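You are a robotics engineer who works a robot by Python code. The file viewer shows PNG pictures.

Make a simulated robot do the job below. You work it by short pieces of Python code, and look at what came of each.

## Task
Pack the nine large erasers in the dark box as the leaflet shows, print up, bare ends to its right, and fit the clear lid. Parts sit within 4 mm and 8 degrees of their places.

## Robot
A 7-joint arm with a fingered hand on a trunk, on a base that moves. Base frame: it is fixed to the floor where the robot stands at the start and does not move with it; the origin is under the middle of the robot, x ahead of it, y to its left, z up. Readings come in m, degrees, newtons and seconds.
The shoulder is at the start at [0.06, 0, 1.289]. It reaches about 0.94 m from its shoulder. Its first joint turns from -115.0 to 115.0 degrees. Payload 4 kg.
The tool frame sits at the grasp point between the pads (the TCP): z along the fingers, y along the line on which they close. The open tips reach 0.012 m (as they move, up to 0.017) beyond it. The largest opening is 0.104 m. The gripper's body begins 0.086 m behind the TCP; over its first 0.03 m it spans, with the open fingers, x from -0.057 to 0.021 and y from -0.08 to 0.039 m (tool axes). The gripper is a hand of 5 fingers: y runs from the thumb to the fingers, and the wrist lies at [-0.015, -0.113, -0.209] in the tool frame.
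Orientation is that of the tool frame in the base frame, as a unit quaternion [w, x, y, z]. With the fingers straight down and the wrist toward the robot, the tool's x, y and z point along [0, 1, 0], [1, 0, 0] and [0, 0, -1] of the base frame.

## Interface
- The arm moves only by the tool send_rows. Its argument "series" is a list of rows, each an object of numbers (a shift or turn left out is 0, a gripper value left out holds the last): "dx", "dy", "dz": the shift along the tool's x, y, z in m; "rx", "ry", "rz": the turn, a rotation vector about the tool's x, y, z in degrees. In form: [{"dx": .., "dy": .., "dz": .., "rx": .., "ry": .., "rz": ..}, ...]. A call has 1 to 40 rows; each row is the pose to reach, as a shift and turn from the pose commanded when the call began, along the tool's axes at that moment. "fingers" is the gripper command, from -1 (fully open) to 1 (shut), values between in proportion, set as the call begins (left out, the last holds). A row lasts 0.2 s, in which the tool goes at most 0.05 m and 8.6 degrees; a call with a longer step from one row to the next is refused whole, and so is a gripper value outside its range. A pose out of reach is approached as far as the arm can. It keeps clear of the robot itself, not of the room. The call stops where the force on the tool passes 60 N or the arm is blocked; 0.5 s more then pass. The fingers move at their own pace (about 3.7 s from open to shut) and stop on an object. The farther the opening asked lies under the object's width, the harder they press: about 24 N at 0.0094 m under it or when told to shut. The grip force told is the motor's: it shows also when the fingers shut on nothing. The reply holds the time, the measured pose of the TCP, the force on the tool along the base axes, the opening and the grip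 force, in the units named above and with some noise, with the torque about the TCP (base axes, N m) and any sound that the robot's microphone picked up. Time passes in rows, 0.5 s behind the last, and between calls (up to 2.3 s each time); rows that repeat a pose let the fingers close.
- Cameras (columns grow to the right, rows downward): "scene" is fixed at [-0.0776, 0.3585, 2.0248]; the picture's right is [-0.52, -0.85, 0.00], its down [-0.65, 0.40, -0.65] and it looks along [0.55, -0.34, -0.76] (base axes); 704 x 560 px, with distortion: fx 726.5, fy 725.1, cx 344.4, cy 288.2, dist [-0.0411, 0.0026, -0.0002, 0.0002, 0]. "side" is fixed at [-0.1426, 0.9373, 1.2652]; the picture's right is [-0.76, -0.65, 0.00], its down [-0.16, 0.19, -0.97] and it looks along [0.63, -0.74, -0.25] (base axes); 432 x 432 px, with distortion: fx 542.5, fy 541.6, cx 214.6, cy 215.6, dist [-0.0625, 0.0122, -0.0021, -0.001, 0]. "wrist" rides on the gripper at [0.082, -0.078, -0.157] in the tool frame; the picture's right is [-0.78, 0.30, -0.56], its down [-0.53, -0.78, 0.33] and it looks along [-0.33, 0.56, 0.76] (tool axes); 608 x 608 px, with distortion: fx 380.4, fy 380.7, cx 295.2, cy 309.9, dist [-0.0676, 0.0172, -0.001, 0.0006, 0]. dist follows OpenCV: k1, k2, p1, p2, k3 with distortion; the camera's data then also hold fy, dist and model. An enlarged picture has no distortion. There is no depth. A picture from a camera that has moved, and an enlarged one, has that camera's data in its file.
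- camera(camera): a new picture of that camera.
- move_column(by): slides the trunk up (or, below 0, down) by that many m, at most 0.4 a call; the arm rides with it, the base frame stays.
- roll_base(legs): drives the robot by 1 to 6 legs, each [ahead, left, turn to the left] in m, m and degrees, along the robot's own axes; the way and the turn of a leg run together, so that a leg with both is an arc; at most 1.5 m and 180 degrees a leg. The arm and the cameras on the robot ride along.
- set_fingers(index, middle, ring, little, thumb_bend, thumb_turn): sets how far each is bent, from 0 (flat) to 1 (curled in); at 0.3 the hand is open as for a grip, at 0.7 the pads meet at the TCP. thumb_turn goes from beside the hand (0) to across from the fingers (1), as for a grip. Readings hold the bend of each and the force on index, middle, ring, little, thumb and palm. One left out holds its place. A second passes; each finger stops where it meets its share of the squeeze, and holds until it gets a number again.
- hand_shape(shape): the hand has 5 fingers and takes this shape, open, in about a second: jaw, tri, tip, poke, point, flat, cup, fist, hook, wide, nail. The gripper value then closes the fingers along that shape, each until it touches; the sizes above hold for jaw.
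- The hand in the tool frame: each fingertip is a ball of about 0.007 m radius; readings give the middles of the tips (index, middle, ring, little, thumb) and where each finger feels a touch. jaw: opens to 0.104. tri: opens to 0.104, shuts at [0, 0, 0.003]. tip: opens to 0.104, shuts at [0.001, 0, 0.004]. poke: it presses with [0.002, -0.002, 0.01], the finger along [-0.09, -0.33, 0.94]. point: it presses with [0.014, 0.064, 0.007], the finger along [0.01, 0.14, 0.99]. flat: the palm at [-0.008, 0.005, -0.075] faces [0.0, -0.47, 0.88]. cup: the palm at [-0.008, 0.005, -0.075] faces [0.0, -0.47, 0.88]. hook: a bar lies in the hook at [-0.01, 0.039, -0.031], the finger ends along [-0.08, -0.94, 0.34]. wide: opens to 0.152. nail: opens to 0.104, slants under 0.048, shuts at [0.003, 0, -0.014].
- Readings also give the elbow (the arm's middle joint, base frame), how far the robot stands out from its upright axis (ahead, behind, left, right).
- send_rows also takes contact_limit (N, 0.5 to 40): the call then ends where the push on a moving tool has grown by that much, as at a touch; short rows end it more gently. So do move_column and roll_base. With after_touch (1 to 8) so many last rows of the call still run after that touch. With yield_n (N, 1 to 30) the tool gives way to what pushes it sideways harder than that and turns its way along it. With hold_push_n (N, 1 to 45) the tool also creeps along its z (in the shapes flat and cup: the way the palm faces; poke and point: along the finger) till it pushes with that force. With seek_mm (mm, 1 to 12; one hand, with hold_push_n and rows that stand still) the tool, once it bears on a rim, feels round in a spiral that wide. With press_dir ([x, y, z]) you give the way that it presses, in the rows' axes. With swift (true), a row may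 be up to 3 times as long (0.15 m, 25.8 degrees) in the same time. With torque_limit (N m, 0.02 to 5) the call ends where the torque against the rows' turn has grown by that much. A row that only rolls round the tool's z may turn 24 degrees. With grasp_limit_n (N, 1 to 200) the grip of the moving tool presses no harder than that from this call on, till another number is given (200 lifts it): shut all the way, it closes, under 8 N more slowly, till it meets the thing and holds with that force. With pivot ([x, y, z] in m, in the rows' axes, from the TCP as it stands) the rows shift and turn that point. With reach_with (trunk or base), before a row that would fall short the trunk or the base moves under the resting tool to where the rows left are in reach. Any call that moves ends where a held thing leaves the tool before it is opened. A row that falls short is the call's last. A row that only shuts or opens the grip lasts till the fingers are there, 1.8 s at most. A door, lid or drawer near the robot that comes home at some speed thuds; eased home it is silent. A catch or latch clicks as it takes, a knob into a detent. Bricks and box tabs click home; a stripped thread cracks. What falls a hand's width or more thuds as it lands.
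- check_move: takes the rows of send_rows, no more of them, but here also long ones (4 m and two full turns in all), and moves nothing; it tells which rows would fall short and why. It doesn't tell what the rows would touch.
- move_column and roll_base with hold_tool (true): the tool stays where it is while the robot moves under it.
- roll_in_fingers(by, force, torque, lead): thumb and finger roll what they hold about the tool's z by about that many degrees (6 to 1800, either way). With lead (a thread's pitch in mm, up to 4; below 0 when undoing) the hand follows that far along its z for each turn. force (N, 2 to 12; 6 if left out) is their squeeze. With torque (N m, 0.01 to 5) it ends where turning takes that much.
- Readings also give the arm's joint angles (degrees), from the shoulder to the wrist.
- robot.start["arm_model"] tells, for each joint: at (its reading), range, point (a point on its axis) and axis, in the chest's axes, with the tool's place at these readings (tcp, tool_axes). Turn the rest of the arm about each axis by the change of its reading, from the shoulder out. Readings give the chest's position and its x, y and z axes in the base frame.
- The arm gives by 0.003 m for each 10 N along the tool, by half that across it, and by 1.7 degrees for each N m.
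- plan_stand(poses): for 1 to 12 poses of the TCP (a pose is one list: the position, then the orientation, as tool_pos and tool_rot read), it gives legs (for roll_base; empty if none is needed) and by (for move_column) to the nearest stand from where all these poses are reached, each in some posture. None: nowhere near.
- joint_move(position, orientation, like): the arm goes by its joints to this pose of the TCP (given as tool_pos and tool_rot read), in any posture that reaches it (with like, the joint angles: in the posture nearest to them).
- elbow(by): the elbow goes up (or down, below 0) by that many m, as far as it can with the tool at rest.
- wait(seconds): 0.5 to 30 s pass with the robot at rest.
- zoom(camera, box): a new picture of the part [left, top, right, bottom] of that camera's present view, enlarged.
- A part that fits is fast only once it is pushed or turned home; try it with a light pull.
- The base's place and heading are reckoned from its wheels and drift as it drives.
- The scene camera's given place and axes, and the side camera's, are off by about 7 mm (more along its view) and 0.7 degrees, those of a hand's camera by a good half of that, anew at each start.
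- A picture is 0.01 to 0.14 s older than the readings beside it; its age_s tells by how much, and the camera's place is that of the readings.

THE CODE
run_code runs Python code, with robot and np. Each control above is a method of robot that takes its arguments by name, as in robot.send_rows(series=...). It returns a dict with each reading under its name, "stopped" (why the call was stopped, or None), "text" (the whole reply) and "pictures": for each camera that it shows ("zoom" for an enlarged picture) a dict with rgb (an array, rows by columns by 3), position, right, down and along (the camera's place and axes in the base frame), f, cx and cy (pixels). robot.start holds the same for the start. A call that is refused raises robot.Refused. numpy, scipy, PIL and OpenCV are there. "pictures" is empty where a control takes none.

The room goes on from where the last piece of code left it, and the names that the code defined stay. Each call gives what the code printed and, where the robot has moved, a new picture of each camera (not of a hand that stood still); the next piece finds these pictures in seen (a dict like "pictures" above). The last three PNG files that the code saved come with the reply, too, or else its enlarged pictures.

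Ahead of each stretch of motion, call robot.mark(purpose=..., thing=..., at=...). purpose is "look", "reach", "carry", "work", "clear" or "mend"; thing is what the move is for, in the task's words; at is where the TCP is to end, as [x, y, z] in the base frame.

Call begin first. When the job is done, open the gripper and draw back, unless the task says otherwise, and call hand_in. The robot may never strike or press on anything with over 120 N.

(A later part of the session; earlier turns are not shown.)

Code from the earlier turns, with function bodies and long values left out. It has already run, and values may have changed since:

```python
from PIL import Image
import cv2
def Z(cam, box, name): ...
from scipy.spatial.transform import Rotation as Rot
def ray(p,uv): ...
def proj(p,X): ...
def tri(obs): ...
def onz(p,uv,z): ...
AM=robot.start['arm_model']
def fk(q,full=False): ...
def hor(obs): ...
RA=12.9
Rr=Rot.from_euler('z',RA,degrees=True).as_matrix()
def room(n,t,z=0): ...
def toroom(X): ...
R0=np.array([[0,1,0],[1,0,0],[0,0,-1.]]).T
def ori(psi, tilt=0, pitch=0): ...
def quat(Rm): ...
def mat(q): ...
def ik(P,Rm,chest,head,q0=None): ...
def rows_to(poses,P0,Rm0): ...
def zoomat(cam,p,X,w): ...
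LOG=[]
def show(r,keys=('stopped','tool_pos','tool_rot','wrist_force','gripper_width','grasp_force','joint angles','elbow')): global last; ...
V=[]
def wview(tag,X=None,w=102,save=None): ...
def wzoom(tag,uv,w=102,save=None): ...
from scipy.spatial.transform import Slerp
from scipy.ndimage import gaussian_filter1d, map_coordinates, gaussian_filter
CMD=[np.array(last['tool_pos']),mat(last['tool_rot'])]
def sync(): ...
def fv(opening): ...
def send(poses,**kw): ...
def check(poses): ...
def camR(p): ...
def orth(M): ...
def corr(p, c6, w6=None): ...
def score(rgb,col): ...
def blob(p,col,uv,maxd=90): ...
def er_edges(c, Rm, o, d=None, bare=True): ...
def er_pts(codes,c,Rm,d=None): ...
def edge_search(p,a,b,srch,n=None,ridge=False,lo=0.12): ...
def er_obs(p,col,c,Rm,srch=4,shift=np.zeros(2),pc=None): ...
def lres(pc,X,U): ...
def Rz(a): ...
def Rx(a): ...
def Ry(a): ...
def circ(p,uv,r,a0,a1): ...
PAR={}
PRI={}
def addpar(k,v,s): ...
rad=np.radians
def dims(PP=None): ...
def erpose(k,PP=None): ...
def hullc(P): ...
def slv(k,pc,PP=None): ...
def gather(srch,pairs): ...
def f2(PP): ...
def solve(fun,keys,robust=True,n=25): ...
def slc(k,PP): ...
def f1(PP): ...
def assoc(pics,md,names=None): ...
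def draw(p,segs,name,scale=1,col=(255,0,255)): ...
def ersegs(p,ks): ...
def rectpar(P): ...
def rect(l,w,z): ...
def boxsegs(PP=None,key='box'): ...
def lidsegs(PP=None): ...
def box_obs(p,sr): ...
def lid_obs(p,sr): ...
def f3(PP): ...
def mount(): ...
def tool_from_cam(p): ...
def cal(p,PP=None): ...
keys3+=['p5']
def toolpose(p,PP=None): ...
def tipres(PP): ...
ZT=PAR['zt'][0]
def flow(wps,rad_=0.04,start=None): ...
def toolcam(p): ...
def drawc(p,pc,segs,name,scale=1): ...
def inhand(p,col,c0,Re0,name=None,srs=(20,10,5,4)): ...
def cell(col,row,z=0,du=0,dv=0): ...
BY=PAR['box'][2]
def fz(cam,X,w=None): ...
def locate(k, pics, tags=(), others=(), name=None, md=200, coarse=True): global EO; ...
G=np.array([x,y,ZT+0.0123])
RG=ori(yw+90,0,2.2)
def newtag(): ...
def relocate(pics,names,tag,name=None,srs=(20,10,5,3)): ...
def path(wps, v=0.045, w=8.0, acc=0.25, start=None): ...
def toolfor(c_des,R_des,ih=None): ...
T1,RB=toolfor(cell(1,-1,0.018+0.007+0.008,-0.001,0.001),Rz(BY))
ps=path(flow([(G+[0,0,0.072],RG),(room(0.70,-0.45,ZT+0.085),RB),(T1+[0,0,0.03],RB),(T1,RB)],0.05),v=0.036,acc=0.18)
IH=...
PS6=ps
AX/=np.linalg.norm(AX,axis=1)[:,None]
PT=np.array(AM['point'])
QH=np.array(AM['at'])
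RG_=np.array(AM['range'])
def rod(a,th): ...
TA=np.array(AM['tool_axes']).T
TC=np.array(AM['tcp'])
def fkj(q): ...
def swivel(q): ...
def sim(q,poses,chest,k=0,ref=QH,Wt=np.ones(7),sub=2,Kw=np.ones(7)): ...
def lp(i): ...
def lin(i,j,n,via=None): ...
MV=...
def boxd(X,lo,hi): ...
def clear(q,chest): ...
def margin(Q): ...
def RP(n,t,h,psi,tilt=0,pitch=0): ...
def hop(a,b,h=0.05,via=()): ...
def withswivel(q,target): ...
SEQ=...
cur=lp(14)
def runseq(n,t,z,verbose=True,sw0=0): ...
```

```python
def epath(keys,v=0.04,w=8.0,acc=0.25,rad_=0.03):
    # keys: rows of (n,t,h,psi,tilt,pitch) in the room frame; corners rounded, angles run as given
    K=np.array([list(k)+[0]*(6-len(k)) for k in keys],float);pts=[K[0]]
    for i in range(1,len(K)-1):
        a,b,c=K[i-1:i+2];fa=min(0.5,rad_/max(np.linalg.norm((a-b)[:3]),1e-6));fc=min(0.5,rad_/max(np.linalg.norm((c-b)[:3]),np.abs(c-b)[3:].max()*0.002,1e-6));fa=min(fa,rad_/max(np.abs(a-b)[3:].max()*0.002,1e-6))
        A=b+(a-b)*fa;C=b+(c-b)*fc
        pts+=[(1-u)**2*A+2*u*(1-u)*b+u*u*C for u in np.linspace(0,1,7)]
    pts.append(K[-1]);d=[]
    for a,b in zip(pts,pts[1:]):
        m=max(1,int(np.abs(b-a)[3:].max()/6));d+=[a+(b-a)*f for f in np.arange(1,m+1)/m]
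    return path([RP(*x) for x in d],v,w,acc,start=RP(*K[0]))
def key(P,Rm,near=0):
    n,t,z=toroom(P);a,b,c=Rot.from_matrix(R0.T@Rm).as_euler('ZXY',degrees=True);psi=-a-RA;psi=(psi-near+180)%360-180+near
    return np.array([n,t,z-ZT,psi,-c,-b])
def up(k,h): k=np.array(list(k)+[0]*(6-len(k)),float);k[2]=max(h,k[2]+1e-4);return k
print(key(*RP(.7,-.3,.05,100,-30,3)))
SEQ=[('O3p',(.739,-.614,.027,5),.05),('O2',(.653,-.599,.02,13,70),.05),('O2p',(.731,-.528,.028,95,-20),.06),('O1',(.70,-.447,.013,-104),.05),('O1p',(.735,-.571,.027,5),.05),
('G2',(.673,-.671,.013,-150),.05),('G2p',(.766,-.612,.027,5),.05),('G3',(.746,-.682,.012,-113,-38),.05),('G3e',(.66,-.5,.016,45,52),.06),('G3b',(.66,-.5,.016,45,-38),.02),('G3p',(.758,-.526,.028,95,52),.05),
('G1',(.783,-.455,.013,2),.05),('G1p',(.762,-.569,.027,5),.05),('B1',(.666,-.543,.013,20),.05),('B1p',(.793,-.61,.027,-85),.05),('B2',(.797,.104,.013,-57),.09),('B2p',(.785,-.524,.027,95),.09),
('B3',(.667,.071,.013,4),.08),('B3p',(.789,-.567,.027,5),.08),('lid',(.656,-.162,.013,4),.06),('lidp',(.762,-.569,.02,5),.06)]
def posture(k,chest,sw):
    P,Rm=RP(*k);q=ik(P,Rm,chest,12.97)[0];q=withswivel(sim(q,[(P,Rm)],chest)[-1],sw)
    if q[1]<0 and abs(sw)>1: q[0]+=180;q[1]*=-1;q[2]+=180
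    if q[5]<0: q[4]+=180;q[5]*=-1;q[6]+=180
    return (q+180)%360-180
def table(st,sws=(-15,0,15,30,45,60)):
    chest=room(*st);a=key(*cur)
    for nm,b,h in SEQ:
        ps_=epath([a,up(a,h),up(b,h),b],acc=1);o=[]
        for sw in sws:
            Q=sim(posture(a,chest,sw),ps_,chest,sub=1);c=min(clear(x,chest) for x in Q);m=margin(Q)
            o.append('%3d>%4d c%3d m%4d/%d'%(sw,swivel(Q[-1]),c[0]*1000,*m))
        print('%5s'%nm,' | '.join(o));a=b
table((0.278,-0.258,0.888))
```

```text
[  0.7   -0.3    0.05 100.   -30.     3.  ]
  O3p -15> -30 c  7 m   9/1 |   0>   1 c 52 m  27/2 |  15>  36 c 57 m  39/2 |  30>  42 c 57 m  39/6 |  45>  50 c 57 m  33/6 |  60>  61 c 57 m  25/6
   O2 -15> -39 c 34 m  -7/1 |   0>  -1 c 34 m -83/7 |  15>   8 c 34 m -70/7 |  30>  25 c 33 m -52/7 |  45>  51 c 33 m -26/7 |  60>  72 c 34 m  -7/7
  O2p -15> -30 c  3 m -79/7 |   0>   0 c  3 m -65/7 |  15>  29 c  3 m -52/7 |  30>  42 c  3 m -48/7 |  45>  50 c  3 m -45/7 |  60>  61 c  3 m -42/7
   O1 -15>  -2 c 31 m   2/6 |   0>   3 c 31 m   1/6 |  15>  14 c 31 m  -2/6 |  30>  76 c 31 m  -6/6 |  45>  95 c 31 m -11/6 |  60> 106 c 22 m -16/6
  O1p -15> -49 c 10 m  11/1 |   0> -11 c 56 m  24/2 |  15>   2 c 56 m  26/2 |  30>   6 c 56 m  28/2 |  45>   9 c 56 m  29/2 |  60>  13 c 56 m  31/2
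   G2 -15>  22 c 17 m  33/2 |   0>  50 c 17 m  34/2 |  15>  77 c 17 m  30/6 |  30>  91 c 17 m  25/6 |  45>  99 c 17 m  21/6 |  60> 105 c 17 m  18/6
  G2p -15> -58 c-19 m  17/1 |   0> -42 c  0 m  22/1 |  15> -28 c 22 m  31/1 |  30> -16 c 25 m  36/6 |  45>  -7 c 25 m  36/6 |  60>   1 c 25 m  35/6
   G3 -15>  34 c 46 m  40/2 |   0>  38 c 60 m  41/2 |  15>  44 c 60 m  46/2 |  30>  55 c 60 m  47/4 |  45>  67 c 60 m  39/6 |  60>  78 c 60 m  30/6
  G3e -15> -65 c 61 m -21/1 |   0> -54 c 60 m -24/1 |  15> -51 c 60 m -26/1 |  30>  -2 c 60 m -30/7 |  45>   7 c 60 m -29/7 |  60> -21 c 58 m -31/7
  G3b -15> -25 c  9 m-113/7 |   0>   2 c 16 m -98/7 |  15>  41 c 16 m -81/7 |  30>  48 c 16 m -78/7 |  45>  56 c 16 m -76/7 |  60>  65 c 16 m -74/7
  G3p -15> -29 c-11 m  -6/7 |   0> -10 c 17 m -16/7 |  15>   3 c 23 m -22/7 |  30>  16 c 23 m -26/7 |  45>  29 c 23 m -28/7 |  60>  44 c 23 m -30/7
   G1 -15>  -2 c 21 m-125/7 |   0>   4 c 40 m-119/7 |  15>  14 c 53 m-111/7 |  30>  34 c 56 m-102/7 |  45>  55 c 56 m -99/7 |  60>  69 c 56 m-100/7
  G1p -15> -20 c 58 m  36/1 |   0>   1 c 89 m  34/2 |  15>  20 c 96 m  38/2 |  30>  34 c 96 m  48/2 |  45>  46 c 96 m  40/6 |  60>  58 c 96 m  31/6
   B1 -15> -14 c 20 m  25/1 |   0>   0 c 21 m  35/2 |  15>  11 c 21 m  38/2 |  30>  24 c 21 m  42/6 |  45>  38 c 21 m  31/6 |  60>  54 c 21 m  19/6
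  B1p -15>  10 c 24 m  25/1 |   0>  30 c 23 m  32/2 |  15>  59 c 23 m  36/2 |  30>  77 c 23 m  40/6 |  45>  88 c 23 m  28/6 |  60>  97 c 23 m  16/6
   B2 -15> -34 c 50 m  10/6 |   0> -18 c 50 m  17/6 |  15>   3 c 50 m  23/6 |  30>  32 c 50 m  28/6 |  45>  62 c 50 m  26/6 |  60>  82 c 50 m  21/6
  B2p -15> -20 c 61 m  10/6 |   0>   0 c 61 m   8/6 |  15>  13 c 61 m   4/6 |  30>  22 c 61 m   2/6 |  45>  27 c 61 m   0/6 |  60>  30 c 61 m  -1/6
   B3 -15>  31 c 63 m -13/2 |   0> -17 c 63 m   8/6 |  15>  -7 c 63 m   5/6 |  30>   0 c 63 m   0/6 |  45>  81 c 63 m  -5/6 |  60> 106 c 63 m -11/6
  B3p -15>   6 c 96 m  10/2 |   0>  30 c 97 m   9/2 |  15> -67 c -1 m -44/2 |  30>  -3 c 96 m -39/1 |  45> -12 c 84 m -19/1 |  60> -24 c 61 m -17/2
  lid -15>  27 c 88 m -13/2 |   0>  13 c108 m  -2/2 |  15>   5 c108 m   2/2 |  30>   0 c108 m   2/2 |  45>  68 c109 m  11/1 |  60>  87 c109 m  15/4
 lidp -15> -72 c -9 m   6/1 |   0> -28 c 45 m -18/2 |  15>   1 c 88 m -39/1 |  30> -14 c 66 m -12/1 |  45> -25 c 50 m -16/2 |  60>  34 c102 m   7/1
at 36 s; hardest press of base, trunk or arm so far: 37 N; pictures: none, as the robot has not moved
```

```python
SEQ=[('O3p',(.731,-.528,.027,5),.05),('O2',(.655,-.60,.013,-167),.05),('O2p',(.739,-.614,.027,-85),.05),('O1',(.70,-.447,.013,-104),.05),('O1p',(.735,-.571,.027,5),.05),
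('G2',(.673,-.671,.013,-150),.05),('G2p',(.766,-.612,.027,5),.05),('G3',(.746,-.682,.012,-113,-38),.05),('G3e',(.655,-.66,.016,-45,50),.045),('G3b',(.655,-.66,.016,-45,-10),.02),('G3f',(.67,-.645,.012,-45,50),.03),
('G3g',(.67,-.645,.013,-135),.03),('G3p',(.758,-.526,.028,5),.05),
('G1',(.783,-.455,.013,2),.05),('G1p',(.762,-.569,.027,5),.05),('B1',(.666,-.543,.013,20),.05),('B1p',(.793,-.61,.027,-85),.05),('B2',(.797,.104,.013,123),.075),('B2p',(.789,-.567,.027,-85),.075),
('B3',(.667,.071,.013,4),.075),('B3p',(.785,-.524,.027,5),.075),('lid',(.656,-.162,.013,4),.06),('lidp',(.762,-.569,.02,5),.06)]
def table(st,sws=(-15,0,15,30),seq=None,a=None):
    chest=room(*st);a=key(*cur) if a is None else a
    for nm,b,h in seq or SEQ:
        ks=[a,up(a,h),up(b,h),b]
        if abs(a[1]-b[1])>0.3:
            mids=[]
            for tt in (-0.17,-0.42):
                f=(tt-a[1])/(b[1]-a[1])
                if 0.05<f<0.95: m=ks[1]+(ks[2]-ks[1])*f;m[0]=0.715;mids.append((f,m))
            ks=ks[:2]+[m for f,m in sorted(mids,key=lambda x:x[0])]+ks[2:]
        ps_=epath(ks,acc=1);o=[]
        for sw in sws:
            Q=sim(posture(a,chest,sw),ps_,chest,sub=1);c=min(clear(x,chest) for x in Q);m=margin(Q)
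            o.append('%3d>%4d c%3d %-12s m%4d/%d'%(sw,swivel(Q[-1]),c[0]*1000,c[1],*m))
        print('%5s'%nm,' | '.join(o));a=b
for st in [(0.278,-0.258,0.888),(0.23,-0.20,0.888),(0.23,-0.20,0.96)]:
    print(st);table(st)
```

```text
rist  m  36/2 |  30>  77 c 23 frame-wrist  m  40/6
   B2 -15> -37 c 20 leaf-wrist   m   9/2 |   0> -21 c 20 leaf-wrist   m  11/2 |  15>   0 c 20 leaf-wrist   m  11/2 |  30>  28 c 20 leaf-wrist   m   7/2
  B2p -15>  -1 c 35 leaf-cam     m  10/2 |   0>   8 c 35 leaf-cam     m  10/2 |  15>  16 c 36 leaf-cam     m   9/2 |  30>  23 c 36 leaf-cam     m   6/2
   B3 -15> -25 c 55 leaf-cam     m  11/2 |   0> -12 c 56 leaf-cam     m  14/2 |  15>  -1 c 56 leaf-cam     m  14/2 |  30>  11 c 56 leaf-cam     m  10/2
  B3p -15>   7 c118 refill-flange m   9/2 |   0> -25 c 85 frame-fore   m -14/2 |  15> -65 c 21 frame-fore   m -42/2 |  30>   0 c118 refill-flange m -39/1
  lid -15>  33 c112 frame-fore   m -18/2 |   0>  14 c115 table-flange m  -3/2 |  15>   5 c114 table-flange m   2/2 |  30>   0 c114 table-flange m   2/2
 lidp -15> -73 c -9 frame-fore   m   5/1 |   0> -30 c 44 frame-fore   m -19/2 |  15>   1 c 89 frame-fore   m -40/1 |  30> -14 c 67 frame-fore   m -12/1
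(0.23, -0.2, 0.888)
  O3p -15> -20 c 78 frame-fore   m  35/1 |   0>   0 c 89 frame-wrist  m  39/2 |  15>  22 c 89 frame-wrist  m  44/2 |  30>  37 c 89 frame-wrist  m  45/6
   O2 -15>  35 c 56 wall-cam     m  20/6 |   0>  59 c 56 wall-cam     m  18/6 |  15>  79 c 56 wall-cam     m  13/6 |  30>  91 c 56 wall-cam     m  10/6
  O2p -15> -19 c 61 wall-cam     m  11/6 |   0>  -7 c 61 wall-cam     m  15/6 |  15>   3 c 61 wall-cam     m  18/6 |  30>  14 c 61 wall-cam     m  19/6
   O1 -15> -11 c 31 refill-cam   m  42/2 |   0>   0 c 31 refill-cam   m  40/2 |  15>  15 c 31 refill-cam   m  43/2 |  30>  35 c 31 refill-cam   m  54/2
  O1p -15> -57 c 17 frame-fore   m  21/1 |   0> -34 c 38 frame-fore   m  31/1 |  15> -16 c 54 frame-fore   m  36/2 |  30>  -6 c 56 refill-cam   m  37/2
   G2 -15>  41 c 17 wall-cam     m  27/6 |   0>  60 c 17 wall-cam     m  26/6 |  15>  76 c 17 wall-cam     m  23/6 |  30>  88 c 17 wall-cam     m  20/6
  G2p -15> -62 c  0 frame-fore   m  18/6 |   0> -50 c 11 frame-fore   m  23/6 |  15> -38 c 24 frame-fore   m  25/6 |  30> -26 c 25 wall-cam     m  27/6
   G3 -15>  37 c 50 frame-fore   m  51/1 |   0>  43 c 60 wall-wrist   m  53/2 |  15>  50 c 60 wall-wrist   m  54/6 |  30>  59 c 60 wall-wrist   m  47/6
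  G3e -15> -19 c 30 table-cam    m  38/7 |   0>  -8 c 30 table-cam    m  43/7 |  15>   1 c 30 table-cam    m  51/2 |  30>  25 c 30 table-cam    m  54/2
  G3b -15> -37 c-18 frame-fore   m  15/1 |   0> -25 c-14 frame-fore   m  23/1 |  15> -17 c-11 frame-fore   m  31/1 |  30> -11 c -9 frame-wrist  m  38/1
  G3f -15>  18 c 13 frame-wrist  m  41/1 |   0>  44 c 13 frame-wrist  m  46/2 |  15>  58 c 13 frame-wrist  m  50/2 |  30>  69 c 13 frame-wrist  m  57/2
  G3g -15> -16 c 51 table-cam    m  29/6 |   0>   1 c 51 table-cam    m  36/6 |  15>  18 c 51 table-cam    m  40/6 |  30>  34 c 51 table-cam    m  42/6
  G3p -15> -55 c 53 frame-fore   m  24/1 |   0> -42 c 66 frame-fore   m  29/1 |  15> -29 c 81 frame-fore   m  37/1 |  30> -18 c 83 wall-cam     m  42/2
   G1 -15> -12 c 78 refill-cam   m  46/2 |   0>   0 c 78 refill-cam   m  44/2 |  15>  13 c 78 refill-cam   m  47/2 |  30>  27 c 78 refill-cam   m  53/2
  G1p -15> -19 c 66 frame-fore   m  46/1 |   0>   0 c 88 frame-fore   m  44/2 |  15>  18 c 96 refill-cam   m  47/2 |  30>  34 c 96 refill-cam   m  47/6
   B1 -15> -16 c 20 frame-fore   m  35/1 |   0>  -2 c 21 frame-wrist  m  46/2 |  15>  11 c 21 frame-wrist  m  48/2 |  30>  25 c 21 frame-wrist  m  40/6
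  B1p -15>  26 c 24 frame-wrist  m  38/1 |   0>  42 c 23 frame-wrist  m  43/2 |  15>  60 c 23 frame-wrist  m  47/2 |  30>  75 c 23 frame-wrist  m  38/6
   B2 -15> -67 c 20 leaf-wrist   m  18/1 |   0> -45 c 20 leaf-wrist   m  23/2 |  15> -29 c 20 leaf-wrist   m  22/2 |  30> -13 c 20 leaf-wrist   m  22/2
  B2p -15>  20 c 35 leaf-cam     m  21/2 |   0>  35 c 35 leaf-cam     m  21/2 |  15>  53 c 35 leaf-cam     m  20/6 |  30>  73 c 35 leaf-cam     m  15/6
   B3 -15> -18 c 55 leaf-cam     m  20/2 |   0>  -9 c 55 leaf-cam     m  20/2 |  15>  -1 c 56 leaf-cam     m  19/2 |  30>   6 c 56 leaf-cam     m  20/2
  B3p -15> -11 c115 frame-fore   m  16/2 |   0>  18 c118 refill-flange m  17/2 |  15>  34 c117 refill-flange m  16/2 |  30> -27 c 95 frame-fore   m -23/2
  lid -15>   6 c115 table-flange m   5/2 |   0>   2 c114 table-flange m   9/2 |  15>   0 c114 table-flange m  10/2 |  30>  -2 c114 table-flange m   9/2
 lidp -15> -69 c 19 frame-fore   m   8/1 |   0>  17 c102 frame-fore   m  10/2 |  15> -27 c 56 frame-fore   m -25/2 |  30>  37 c102 wall-wrist   m  14/1
(0.23, -0.2, 0.96)
  O3p -15> -18 c 78 frame-fore   m  41/1 |   0>   0 c 89 frame-wrist  m  44/2 |  15>  20 c 89 frame-wrist  m  48/2 |  30>  36 c 89 frame-wrist  m  51/6
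   O2 -15>  63 c 56 wall-cam     m  24/6 |   0>  75 c 56 wall-cam     m  21/6 |  15>  83 c 56 wall-cam     m  18/6 |  30>  89 c 56 wall-cam     m  16/6
  O2p -15> -19 c 61 wall-cam     m  19/6 |   0>  -6 c 61 wall-cam     m  23/6 |  15>   4 c 61 wall-cam     m  26/6 |  30>  15 c 61 wall-cam     m  27/6
   O1 -15> -12 c 31 refill-cam   m  49/2 |   0>   1 c 31 refill-cam   m  47/2 |  15>  18 c 31 refill-cam   m  50/2 |  30>  37 c 31 refill-cam   m  52/4
  O1p -15> -62 c  8 frame-fore   m  21/1 |   0> -52 c 16 frame-fore   m  24/1 |  15> -42 c 24 frame-fore   m  28/1 |  30> -33 c 33 frame-fore   m  33/1
   G2 -15>  61 c 17 wall-cam     m  33/6 |   0>  72 c 17 wall-cam     m  31/6 |  15>  81 c 17 wall-cam     m  28/6 |  30>  88 c 17 wall-cam     m  26/6
  G2p -15> -66 c -8 frame-fore   m  25/6 |   0> -58 c -3 frame-fore   m  29/1 |  15> -49 c  5 frame-fore   m  32/1 |  30> -39 c 15 frame-fore   m  35/6
   G3 -15>  40 c 49 frame-fore   m  51/1 |   0>  44 c 60 wall-wrist   m  58/2 |  15>  48 c 60 wall-wrist   m  60/6 |  30>  53 c 60 wall-wrist   m  53/6
  G3e -15> -17 c 30 table-cam    m  23/7 |   0>  -9 c 30 table-cam    m  25/7 |  15>  -3 c 30 table-cam    m  30/7 |  30>  11 c 30 table-cam    m  54/7
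  G3b -15> -40 c-21 frame-fore   m  16/1 |   0> -32 c-18 frame-fore   m  21/1 |  15> -27 c-17 frame-fore   m  24/1 |  30> -24 c-15 frame-fore   m  27/1
  G3f -15>  48 c 13 frame-wrist  m  45/1 |   0>  59 c 13 frame-wrist  m  53/2 |  15>  67 c 13 frame-wrist  m  56/2 |  30>  74 c 13 frame-wrist  m  58/4
  G3g -15> -17 c 51 table-cam    m  35/6 |   0>   0 c 51 table-cam    m  42/6 |  15>  14 c 51 table-cam    m  47/6 |  30>  27 c 51 table-cam    m  49/6
  G3p -15> -60 c 44 frame-fore   m  25/1 |   0> -51 c 52 frame-fore   m  27/1 |  15> -43 c 60 frame-fore   m  31/1 |  30> -35 c 69 frame-fore   m  35/1
   G1 -15> -13 c 78 refill-cam   m  52/2 |   0>   0 c 78 refill-cam   m  50/2 |  15>  12 c 78 refill-cam   m  52/2 |  30>  27 c 78 refill-cam   m  57/4
  G1p -15> -17 c 65 frame-fore   m  49/1 |   0>   2 c 90 frame-fore   m  50/2 |  15>  19 c 96 refill-cam   m  53/2 |  30>  34 c 96 refill-cam   m  53/6
   B1 -15> -18 c 18 frame-fore   m  36/1 |   0>  -2 c 21 frame-wrist  m  52/2 |  15>  11 c 21 frame-wrist  m  54/2 |  30>  26 c 21 frame-wrist  m  45/6
  B1p -15>  43 c 23 frame-fore   m  40/1 |   0>  54 c 23 frame-wrist  m  49/2 |  15>  64 c 23 frame-wrist  m  52/2 |  30>  74 c 23 frame-wrist  m  44/6
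   B2 -15> -81 c 20 leaf-wrist   m  27/1 |   0> -71 c 20 leaf-wrist   m  32/1 |  15> -57 c 20 leaf-wrist   m  32/2 |  30> -40 c 20 leaf-wrist   m  30/2
  B2p -15>  46 c 35 leaf-cam     m  28/2 |   0>  58 c 35 leaf-cam     m  29/2 |  15>  69 c 35 leaf-cam     m  27/6 |  30>  77 c 35 leaf-cam     m  21/6
   B3 -15> -22 c 55 leaf-cam     m  30/2 |   0> -11 c 55 leaf-cam     m  27/2 |  15>   0 c 55 leaf-cam     m  27/2 |  30>  14 c 55 leaf-cam     m  30/2
  B3p -15> -42 c 67 frame-fore   m  25/1 |   0> -11 c112 frame-fore   m  24/2 |  15>   6 c118 refill-flange m  25/2 |  30>  24 c118 refill-flange m  15/1
  lid -15>   0 c115 frame-fore   m  16/4 |   0>   0 c114 table-flange m  16/4 |  15>  -1 c115 table-flange m  16/4 |  30>   1 c116 table-flange m  16/4
 lidp -15> -62 c 18 frame-fore   m  18/4 |   0> -14 c 69 frame-fore   m -78/7 |  15>  38 c102 wall-wrist   m  18/4 |  30>  43 c102 wall-wrist   m  18/4
at 36 s; hardest press of base, trunk or arm so far: 37 N; pictures: none, as the robot has not moved
```

```python
robot.mark(purpose='mend',thing='orange eraser',at=list(map(float,last['tool_pos'])))
r=robot.elbow(by=0.22);show(r);print(swivel(r['joint angles']),r['text'].split('\n')[-1])
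if r['grasp_force']>3 and swivel(r['joint angles'])>-45:
    r=robot.roll_base(legs=[[-0.07,0.068,0]],hold_tool=True);show(r);print(swivel(r['joint angles']),r['text'])
sync()
```

```text
{'stopped': None, 'tool_pos': [0.7924, -0.2923, 0.8841], 'tool_rot': [0.006, 0.595, 0.803, 0.023], 'wrist_force': [-1.2, -0.5, 0.3], 'gripper_width': 0.02, 'grasp_force': 4.8, 'joint angles': [112.3, 49.0, 102.9, 111.6, -44.9, 45.6, -2.6], 'elbow': [0.3447, -0.4422, 1.1177]}
-58.63329068761451 stops so far: 1
at 38 s; hardest press of base, trunk or arm so far: 37 N; pictures: scene, wrist, side
```

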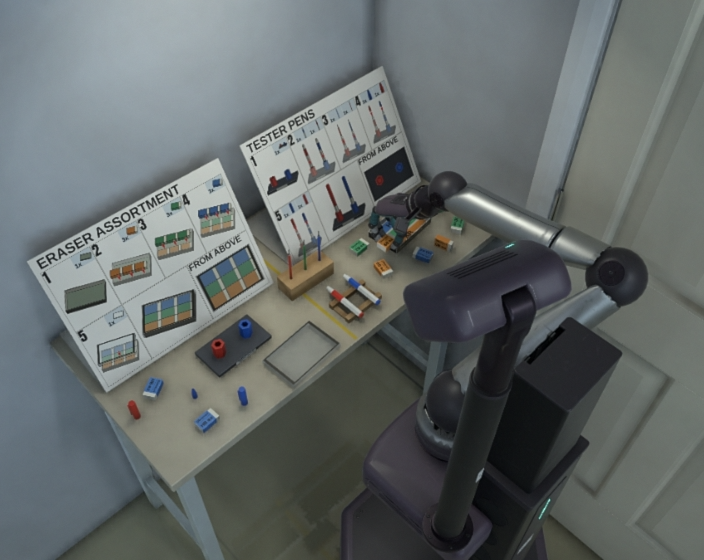

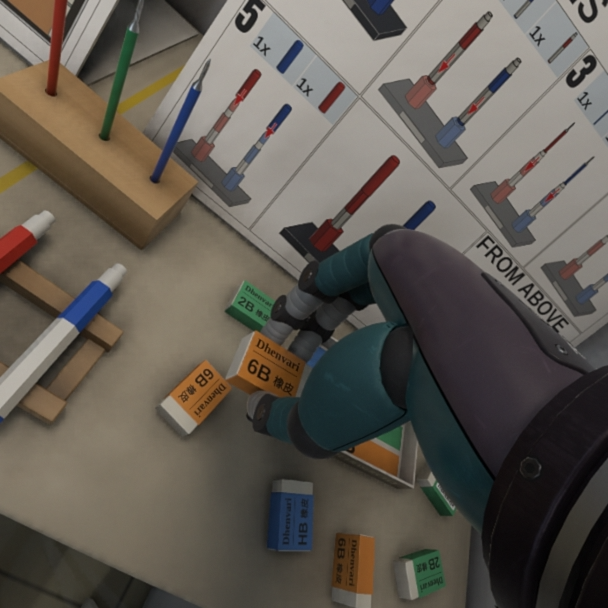

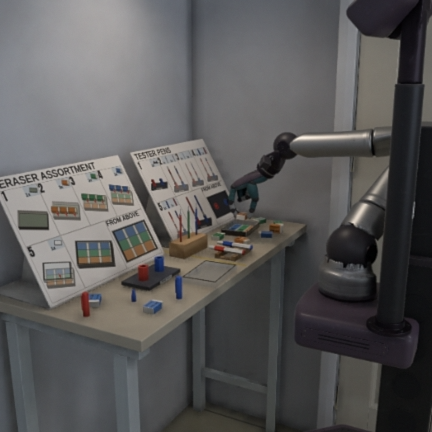

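```python
chest=np.array(last['chest position']);q=np.array(last['joint angles']);ok=True
for f in np.linspace(0.1,1,10):
    c=chest+Rr@[-0.07*f,0.068*f,0];q=sim(q,[tuple(CMD)],c)[-1];cl=clear(q,c);ok&=cl[0]>0.03
    print(q.round(0),round(swivel(q)),cl)
print([withswivel(q,s)[0].round(0) for s in (-50,-40,-30,-20,-10,0)])
if ok:
    r=robot.roll_base(legs=[[-0.07,0.068,0]],hold_tool=True);show(r);print(swivel(r['joint angles']))
    if r['grasp_force']>3:
        r=robot.elbow(by=0.2);show(r);print(swivel(r['joint angles']),r['text'])
    sync()
```

```text
[111.  49. 101. 110. -45.  46.  -3.] -59 (0.083, 'frame-fore')
[109.  50. 100. 108. -45.  46.  -4.] -59 (0.084, 'frame-fore')
[107.  50.  99. 106. -46.  47.  -4.] -60 (0.085, 'frame-fore')
[106.  51.  97. 105. -46.  47.  -5.] -60 (0.086, 'frame-fore')
[104.  51.  96. 103. -46.  47.  -6.] -60 (0.087, 'frame-fore')
[102.  52.  95. 101. -46.  48.  -6.] -61 (0.088, 'frame-fore')
[101.  52.  94.  99. -47.  48.  -7.] -61 (0.089, 'frame-fore')
[ 99.  53.  93.  97. -47.  49.  -8.] -62 (0.09, 'frame-fore')
[ 98.  53.  92.  95. -47.  49.  -8.] -62 (0.091, 'frame-fore')
[ 96.  54.  91.  93. -47.  50.  -9.] -63 (0.091, 'frame-fore')
[np.float64(96.0), np.float64(93.0), np.float64(88.0), np.float64(80.0), np.float64(64.0), np.float64(43.0)]
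{'stopped': None, 'tool_pos': [0.7928, -0.2912, 0.8837], 'tool_rot': [0.005, 0.594, 0.804, 0.024], 'wrist_force': [-0.3, 0.0, -0.3], 'gripper_width': 0.0207, 'grasp_force': 5.0, 'joint angles': [96.4, 53.4, 90.8, 93.5, -46.4, 49.5, -9.4], 'elbow': [0.3389, -0.4062, 1.0989]}
-61.9847633747505
{'stopped': None, 'tool_pos': [0.7933, -0.2909, 0.8837], 'tool_rot': [0.005, 0.594, 0.804, 0.024], 'wrist_force': [-0.3, 0.1, -0.9], 'gripper_width': 0.0208, 'grasp_force': 5.0, 'joint angles': [73.6, 22.5, 39.2, 93.6, 20.3, 41.2, -56.0], 'elbow': [0.3694, -0.241, 1.2125]}
-15.397037596399597 t: 42.3
tool_pos: [0.7933, -0.2909, 0.8837]
tool_rot: [0.005, 0.594, 0.804, 0.024]
wrist_force: [-0.3, 0.1, -0.9]
wrist_torque: [0.01, 0.0, -0.02]
gripper_width: 0.0208
grasp_force: 5.0
shape: tri
bend: [0.63, 0.63, 1.0, 1.0, 0.6, 1.0]
finger forces: [3.1, 2.0, 0.1, 0.1, 5.0, 0.0]
fingertips: [[0.009, 0.0151, 0.004], [-0.0084, 0.0169, 0.0043], [-0.0254, -0.0052, -0.0637], [-0.0358, -0.0061, -0.0695], [0.0002, -0.0213, 0.0028]]
touch: [[0.0094, 0.0101, 0.0041], [-0.0094, 0.011, 0.003], -, -, [0.0003, -0.0154, 0.0037]]
joint angles: [73.6, 22.5, 39.2, 93.6, 20.3, 41.2, -56.0]
elbow: [0.3694, -0.241, 1.2125]
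out of reach, approached as far as the arm can: row 1
trunk travel left (down, up): [-0.469, 0.521]
robot x, y, heading: [0.2432, -0.1432, 13.1]
stands out: [0.556, 0.276, 0.276, 0.358]
chest position: [0.245, -0.14, 0.8878]
chest axes: [[0.9741, 0.2262, -0.0009], [-0.2262, 0.9741, 0.0004], [0.0009, -0.0002, 1.0]]
hardest press of base, trunk or arm so far: 37 N
stops so far: 1
at 42 s; hardest press of base, trunk or arm so far: 37 N; pictures: scene, wrist, side
```

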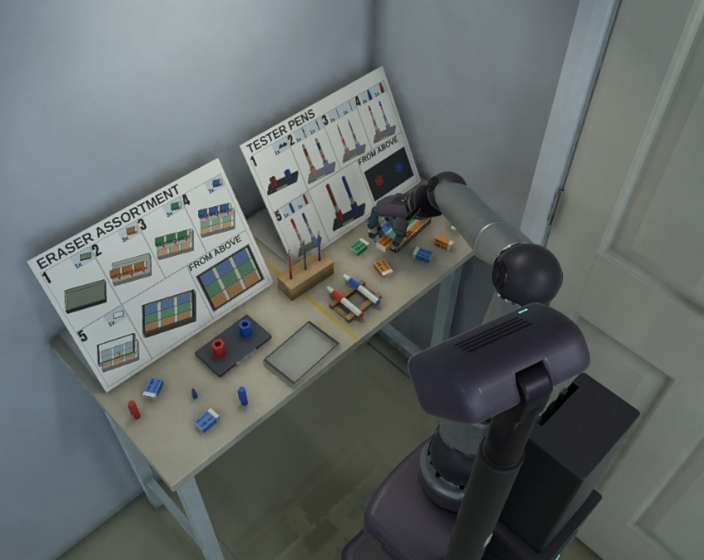

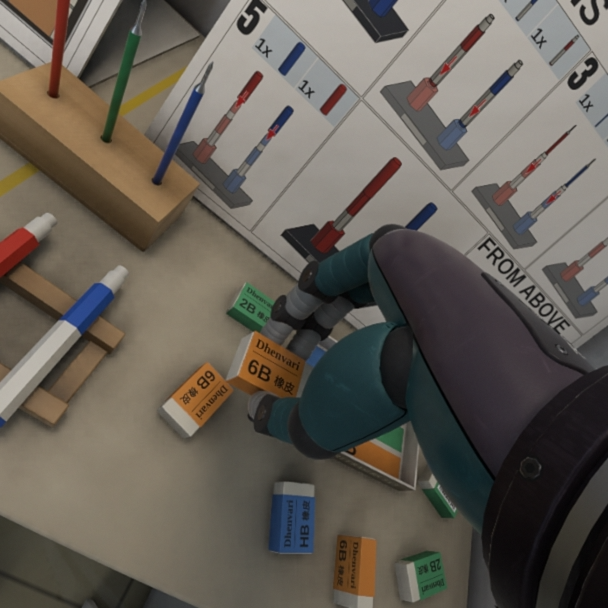

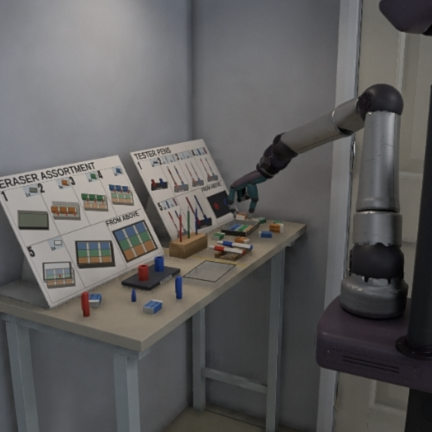

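```python
def newtag():
    t='q%d'%len(V);addpar(t,np.zeros(6),[.002]*3+[rad(.12),rad(.12),rad(.25)]);return t
t=newtag();pf=wview(t);pics=[wzoom(t,proj(cal(pf),erpose(k)[0])[0],110) for k in ('O1','B1','O2','G2')];a7=wzoom(t,(278,378),130)
P,Rm=relocate(pics,['O1','B1','O2','G2'],t,'b.png',srs=(30,15,8,4,3));IH=inhand(a7,'O',*IH)
EXTRA=[(t,gather(3,[(p,k) for p in pics for k in ('O1','B1','O2','G2')]))]
CMD[0],CMD[1]=P,Rm
def predict(poses):
    chest=np.array(last['chest position']);Q=sim(last['joint angles'],poses,chest,sub=1);c=min(clear(x,chest) for x in Q);m=margin(Q)
    print('model: rows',len(poses),'clear',c,'margin',m,'swivel',round(swivel(last['joint angles'])),'->',round(swivel(Q[-1])),'min',round(min(swivel(x) for x in Q)),Q[-1].round(0));return c[0],m[0]
def go(poses,cmin=0.015,mmin=8,**kw):
    c,m=predict(poses)
    if c<cmin or m<mmin or not check(poses): raise RuntimeError('not sent')
    return send(poses,**kw)
T1,RB=toolfor(cell(-1,-1,0.018+0.007+0.006,0.001,0.001),Rz(BY))
robot.mark(purpose='carry',thing='orange eraser',at=list(map(float,cell(-1,-1,0.027))))
k0=key(*CMD);k1=key(T1,RB)
r=go(epath([k0,up(k1,0.06),k1],v=0.03,acc=0.2))
t=newtag();pf=wview(t);a7=wzoom(t,(278,378),130)
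b7=wzoom(t,(285,385),230);drawc(b7,cal(b7),boxsegs(),'b.png',1.5)
IH=inhand(a7,'O',*IH,'a.png')
```

```text
n [('O1', 62), ('B1', 59), ('O2', 11), ('B1', 14), ('O2', 62), ('G2', 28), ('O2', 21), ('G2', 71)] med 0.68 [ 0.2  0.1  0.6  0.9 -1.1  1. ]
tool by sight [ 0.7933 -0.2908  0.8849] cmd [ 0.7933 -0.2909  0.8837]
in hand mm [ 0.65 -2.84  5.64] rot [-0.75  0.22  0.1 ] n 40 med 0.11 sd [0.17 0.17 0.31] [0.49 0.28 0.13]
model: rows 8 clear (0.081, 'frame-fore') margin (39, 1) swivel -15 -> -19 min -19 [ 69.  35.  34.  84.  13.  38. -56.]
check: every row is in reach
{'stopped': None, 'tool_pos': [0.8341, -0.3502, 0.8363], 'tool_rot': [0.016, 0.605, 0.796, 0.006], 'wrist_force': [-0.8, -0.1, -0.6], 'gripper_width': 0.0204, 'grasp_force': 4.9, 'joint angles': [68.7, 34.3, 33.7, 84.3, 13.6, 38.3, -55.9], 'elbow': [0.415, -0.2904, 1.1757]}
  err mm [-0.3201  2.7735 -0.5128] deg [-0.0147  0.3453  0.0525] tips [[0.0086, 0.0154, 0.0035], [-0.0087, 0.0158, 0.0032], [0.0002, -0.0213, 0.0028]] [2.6, 2.6, 0.1, 0.0, 5.3, 0.0]
in hand mm [ 0.49 -2.97  5.43] rot [-0.63 -1.22  0.9 ] n 40 med 0.14 sd [0.17 0.17 0.31] [0.53 0.3  0.13]
at 45 s; hardest press of base, trunk or arm so far: 37 N; pictures: scene, wrist, side, b.png, a.png
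```

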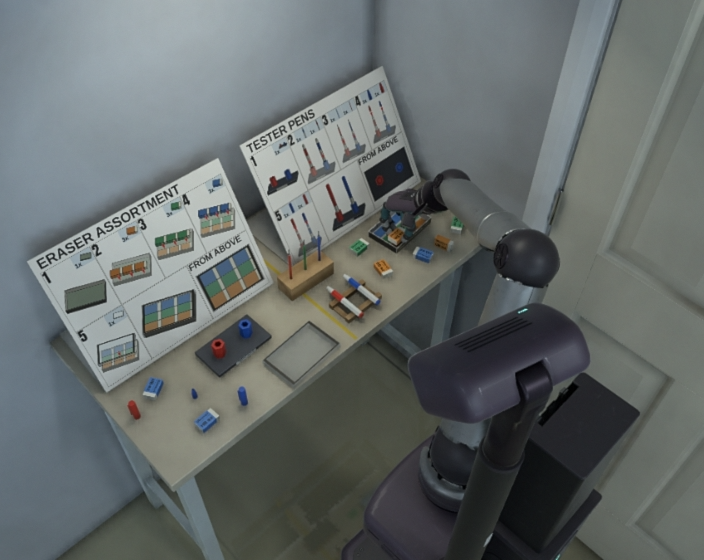

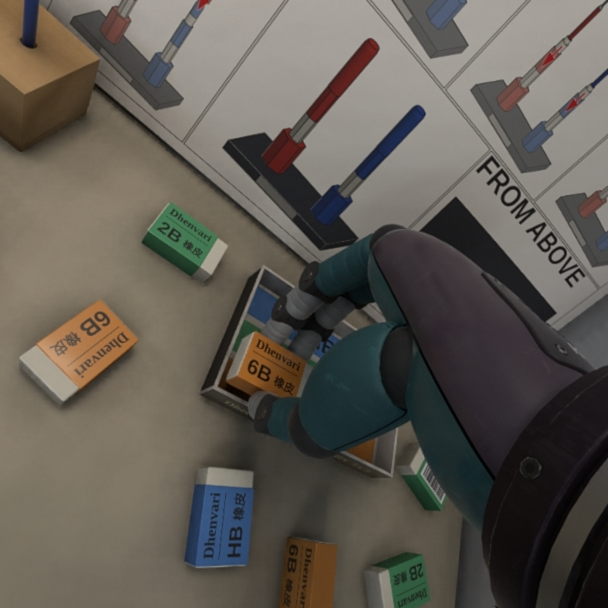

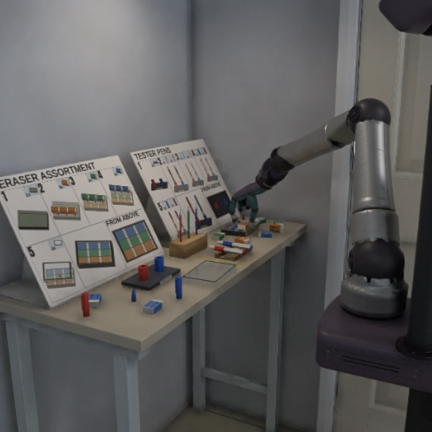

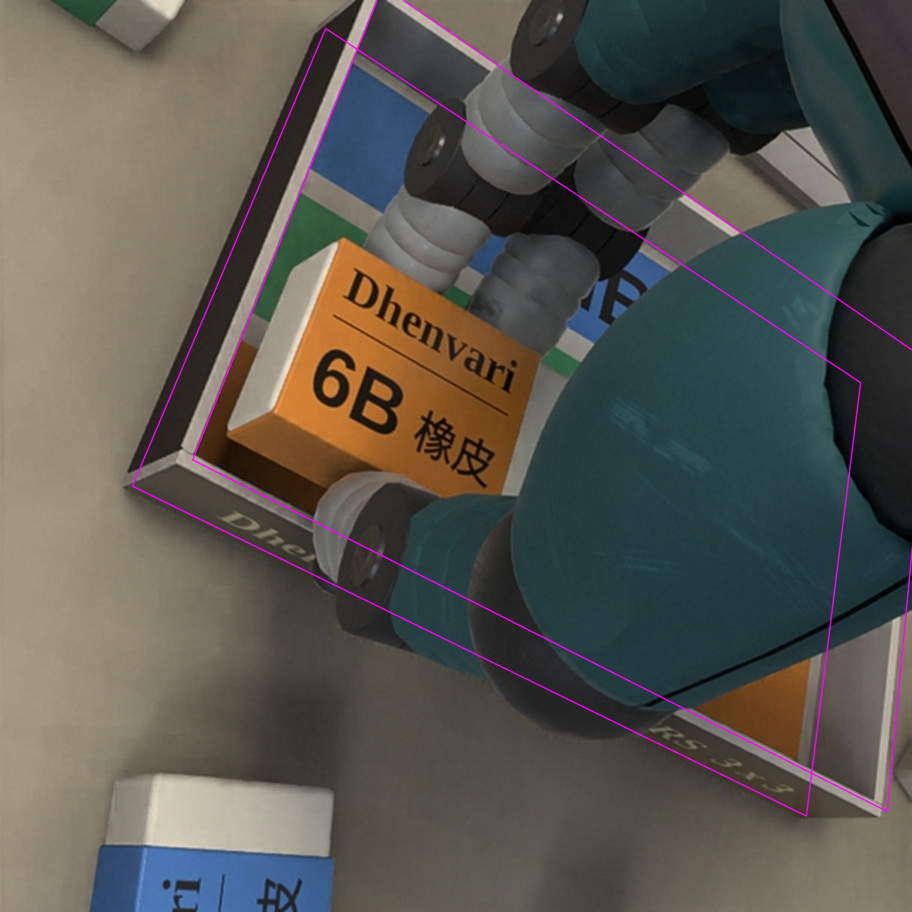

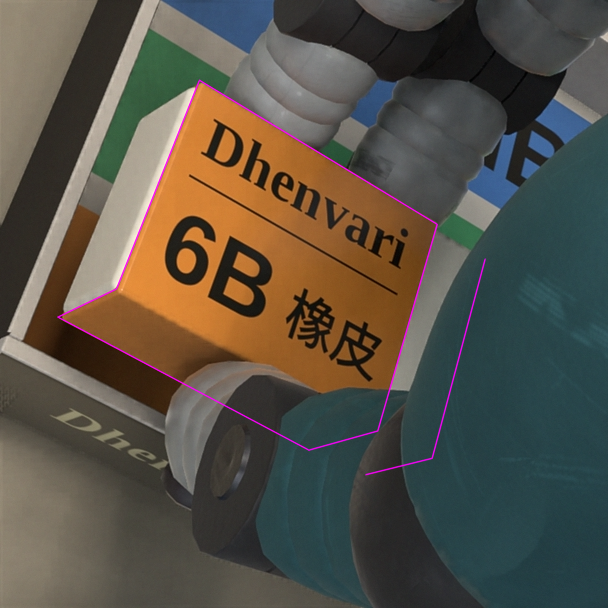

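```python
def handmask(p,held=None):
    pc=toolcam(p);m=np.zeros(p['rgb'].shape[:2],np.uint8);T=p['tips']
    def cap(a,b,r0,r1=None):
        for f in np.linspace(0,1,10):
            X=np.array(a)+(np.array(b)-np.array(a))*f;r=r0+((r1 or r0)-r0)*f;uv=proj(pc,X)[0];d=X-pc['position']
            cv2.circle(m,(int(uv[0]),int(uv[1])),int(pc['f']*r*np.linalg.norm(d)/(d@pc['along'])**2),1,-1)
    for i,x0 in ((0,0.008),(1,-0.009)):
        tp=T[i]
        if tp[2]<-0.03: cap([x0,0.03,-0.082],[x0,0.026,-0.034],0.011);cap([x0,0.026,-0.034],[x0,0.0,-0.036],0.011);continue
        k=np.clip((tp[1]-0.016)/0.042,0,1.3);dip=tp+[0,0.010-0.010*k,-0.014-0.003*k];pip=dip+[0,0.010-0.017*k,-0.024]
        cap(tp,dip,0.0095);cap(dip,pip,0.0125);cap(pip,[x0,0.03,-0.082],0.013)
    tp=T[4];k=np.clip((-tp[1]-0.02)/0.04,-.3,1.3);ip=tp+[0,-0.008+0.016*k,-0.021];mp=ip+[0,-0.005+0.012*k,-0.028]
    cap(tp,ip,0.0105);cap(ip,mp,0.013)
    full={**V[0],'tag':None};poly=[(292,440),(293,400),(305,365),(330,335),(370,318),(365,260),(375,225),(410,222),(470,250),(560,320),(607,355),(607,607),(480,607),(478,535),(420,460),(405,432),(330,464),(305,460)]
    tc=toolcam(full);uv=proj(pc,np.array([ray(tc,q)[0]+0.1*ray(tc,q)[1] for q in poly]));cv2.fillPoly(m,[uv.astype(np.int32)],1)
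    if held is not None:
        X=np.array([[a*.0225,b*.0142,c*.008] for a in(-1,1) for b in(-1,1) for c in(-1,1)])@held[1].T+held[0]
        cv2.fillPoly(m,[cv2.convexHull(proj(pc,X).astype(np.int32))],1)
    return m
def boxsegs(PP=None,key='box'):
    PP=PP or PAR;l,w,h,t=PP['bdim'];x,y,a=PP[key][:3]
    return np.concatenate([rect(l-t,w-t,h),rect(l,w,0),rect(l,w,h),rect(l-2*t,w-2*t,h)])@Rz(a).T+[x,y,PP['zt'][0]]
def profile(p,c,nn,t,ss):
    if 'sm' not in p: p['sm']=cv2.GaussianBlur(p['rgb'].astype(np.float32),(0,0),0.8)
    im=p['sm'];g=c[None,None]+ss[:,None,None]*nn+np.arange(-2,3)[None,:,None]*t
    if g.min()<1 or g[...,0].max()>im.shape[1]-4 or g[...,1].max()>im.shape[0]-2: return None
    if 'mask' in p and p['mask'][g[...,1].astype(int),g[...,0].astype(int)][len(ss)//4:-len(ss)//4].any(): return None
    return cv2.remap(im,g[...,0].astype(np.float32),g[...,1].astype(np.float32),cv2.INTER_LINEAR).mean(1)
def signed_edges(p,pc,seg,out,sign,sr,n=24,gmin=2.0):
    # edge along seg; brightness changes by sign going along out
    U=[];ss=np.arange(-sr-3,sr+3.01,0.25);e=(seg[1]-seg[0])/np.linalg.norm(seg[1]-seg[0])
    for f in np.linspace(0.04,0.96,n):
        X=seg[0]+(seg[1]-seg[0])*f;c,c2,c3=proj(pc,[X,X+e*1e-3,X+out*1e-3]);t=(c2-c)/np.linalg.norm(c2-c);nn=np.array([-t[1],t[0]]);nn*=np.sign(nn@(c3-c))
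        pr=profile(p,c,nn,t,ss)
        if pr is None: continue
        gr=gaussian_filter1d(pr.mean(1),2,order=1)*4*sign;gg=gr.copy();gg[:12]=0;gg[-12:]=0;i=gg.argmax()
        if i<=12 or i>=len(ss)-13 or gg[i]<gmin: continue
        U.append(c+nn*(ss[i]+0.125*(gr[i-1]-gr[i+1])/(gr[i-1]-2*gr[i]+gr[i+1])))
    return U
def box_obs2(p,sr,key='box'):
    pc=cal(p);sg=boxsegs(key=key);c=sg.mean((0,1));I=[];U=[]
    for i in range(4,16):
        m=sg[i].mean(0);out=np.r_[(m-c)[:2],0];out/=np.linalg.norm(out)
        if i<8 and out@(pc['position']-m)<0.15*np.linalg.norm(pc['position']-m): continue
        u=signed_edges(p,pc,sg[i],out,-1 if 8<=i<12 else 1,sr,n=(20 if i%2==0 else 30));I+=[i]*len(u);U+=u
    return np.array(I,int),np.array(U).reshape(-1,2)
def boxviews(t,pf,held,w=150):
    pf['mask']=handmask(pf,held);sg=boxsegs()[:4];X=np.concatenate([s[0]+(s[1]-s[0])*np.linspace(0,1,25)[:,None] for s in sg])-[0,0,0.006];uv=proj(cal(pf),X)
    uv=uv[(uv.min(1)>5)&(uv.max(1)<603)];uv=uv[pf['mask'][uv[:,1].astype(int),uv[:,0].astype(int)]==0];out=[]
    while len(uv)>2 and len(out)<5:
        d=np.abs(uv[:,None]-uv[None]).max(2)<w*0.38;i=d.sum(1).argmax();cc=(uv[d[i]].min(0)+uv[d[i]].max(0))/2
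        p=wzoom(t,cc,w);p['cam']='wrist';p['mask']=handmask(p,held);out.append(p);uv=uv[~d[i]]
    return out
PAR['bdim'][3]=0.0012;PRI['bdim']=PAR['bdim'].copy()
bv=boxviews(t,pf,IH);names=('O1','B1','G1');pics=[wzoom(t,proj(cal(pf),erpose(k)[0])[0],140) for k in names]
relocate(pics,names,t,srs=(30,15,8,4))
for sr in (10,5,3):
    B2=[(p,*box_obs2(p,sr)) for p in bv];eo=gather(sr,[(p,k) for p,k in zip(pics,names)])
    def f4(PP):
        sg=boxsegs(PP);return np.concatenate([lres(cal(p,PP),sg[I],U) for p,I,U in B2 if len(I)]+[lres(cal(p,PP),er_pts(C,*erpose(k,PP),dims(PP)),U) for p,k,C,U in eo+EXTRA[0][1]])/1.0
    O3new=PAR['O3'].copy();PAR['O3']=PAR['O3old'].copy();PRI['O3']=PAR['O3'].copy()
    r,sd_=solve(lambda PP:np.r_[f2(PP),f3(PP),f4(PP)],keys3+[t,EXTRA[0][0]],n=3);print([len(b[1]) for b in B2],np.median(np.abs(f4(PAR))),np.median(np.abs(r)))
for k in ['wrist','fs','zt','dim','bdim','ldim','box','O1','O2',t,EXTRA[0][0]]: print(k,(PAR[k]*1000).round(2),(sd_[k]*1000).round(2))
ZT=PAR['zt'][0];BY=PAR['box'][2]
drawc(bv[0],cal(bv[0]),boxsegs()[4:],'b.png',1.5)
im=pf['rgb'].copy();im[pf['mask']>0]=im[pf['mask']>0]//2+np.array([60,0,0],np.uint8);Image.fromarray(im).save('c.png')
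def inbox(c,Rm):
    x,y,a=PAR['box'];return Rz(a).T@(c-[x,y,ZT])*1000,Rot.from_matrix(Rz(a).T@Rm).as_rotvec(degrees=True)
IH=inhand(a7,'O',*IH);P,Rm=toolpose(bv[0]);print(P,inbox(P+Rm@IH[0],Rm@IH[1]))
h=fz('side',cell(-1,-1,0.02));Image.fromarray(h['rgb']).resize((864,864),Image.BICUBIC).save('a.png')
```

```text
n [('O1', 57), ('B1', 63), ('G1', 66)] med 0.56 [ 0.6 -1.   0.9  2.4  3.6  0.7]
tool by sight [ 0.8341 -0.3517  0.837 ] cmd [ 0.8344 -0.353   0.8368]
[69, 27, 38] 0.2843154398094079 0.212550593957479
[67, 27, 37] 0.29391093962343007 0.21290178323657116
[70, 28, 38] 0.27758612778006686 0.20969023921966534
wrist [ 5.    5.4  -3.21 -3.71  1.6  -5.49] [0.32 0.35 0.62 1.14 0.96 1.25]
fs [-2.21 -3.75 -3.82] [1.05 1.76 1.86]
zt [800.06] [0.6]
dim [41.18 25.75 13.72 33.41] [0.05 0.03 0.03 0.04]
bdim [133.37  85.26  17.55   1.9 ] [0.18 0.12 0.05 0.03]
ldim [134.62  86.62  13.38 122.75  80.78] [0.16 0.12 0.1  0.15 0.11]
box [   869.83   -384.98 -71917.74] [ 0.94  0.83 82.58]
O1 [   781.09   -279.66 178267.5 ] [  0.81   0.71 107.15]
O2 [    769.77    -438.45 -153581.74] [  0.97   0.84 149.36]
q39 [ 0.57 -0.64  0.81  0.12 -0.04  0.57] [0.82 0.69 0.41 0.88 1.   0.95]
q33 [ 0.36  0.46  0.16 -0.75 -0.3   0.68] [0.74 0.62 0.39 0.88 1.24 0.95]
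in hand mm [ 0.36 -2.9   5.5 ] rot [ 0.3  -0.23  0.09] n 40 med 0.17 sd [0.17 0.17 0.31] [0.53 0.3  0.14]
[ 0.834  -0.3513  0.8368] (array([-43.4902, -26.3194,  31.1967]), array([ 0.0187, -1.3462, -1.0329]))
at 45 s; hardest press of base, trunk or arm so far: 37 N; pictures: b.png, c.png, a.png
```

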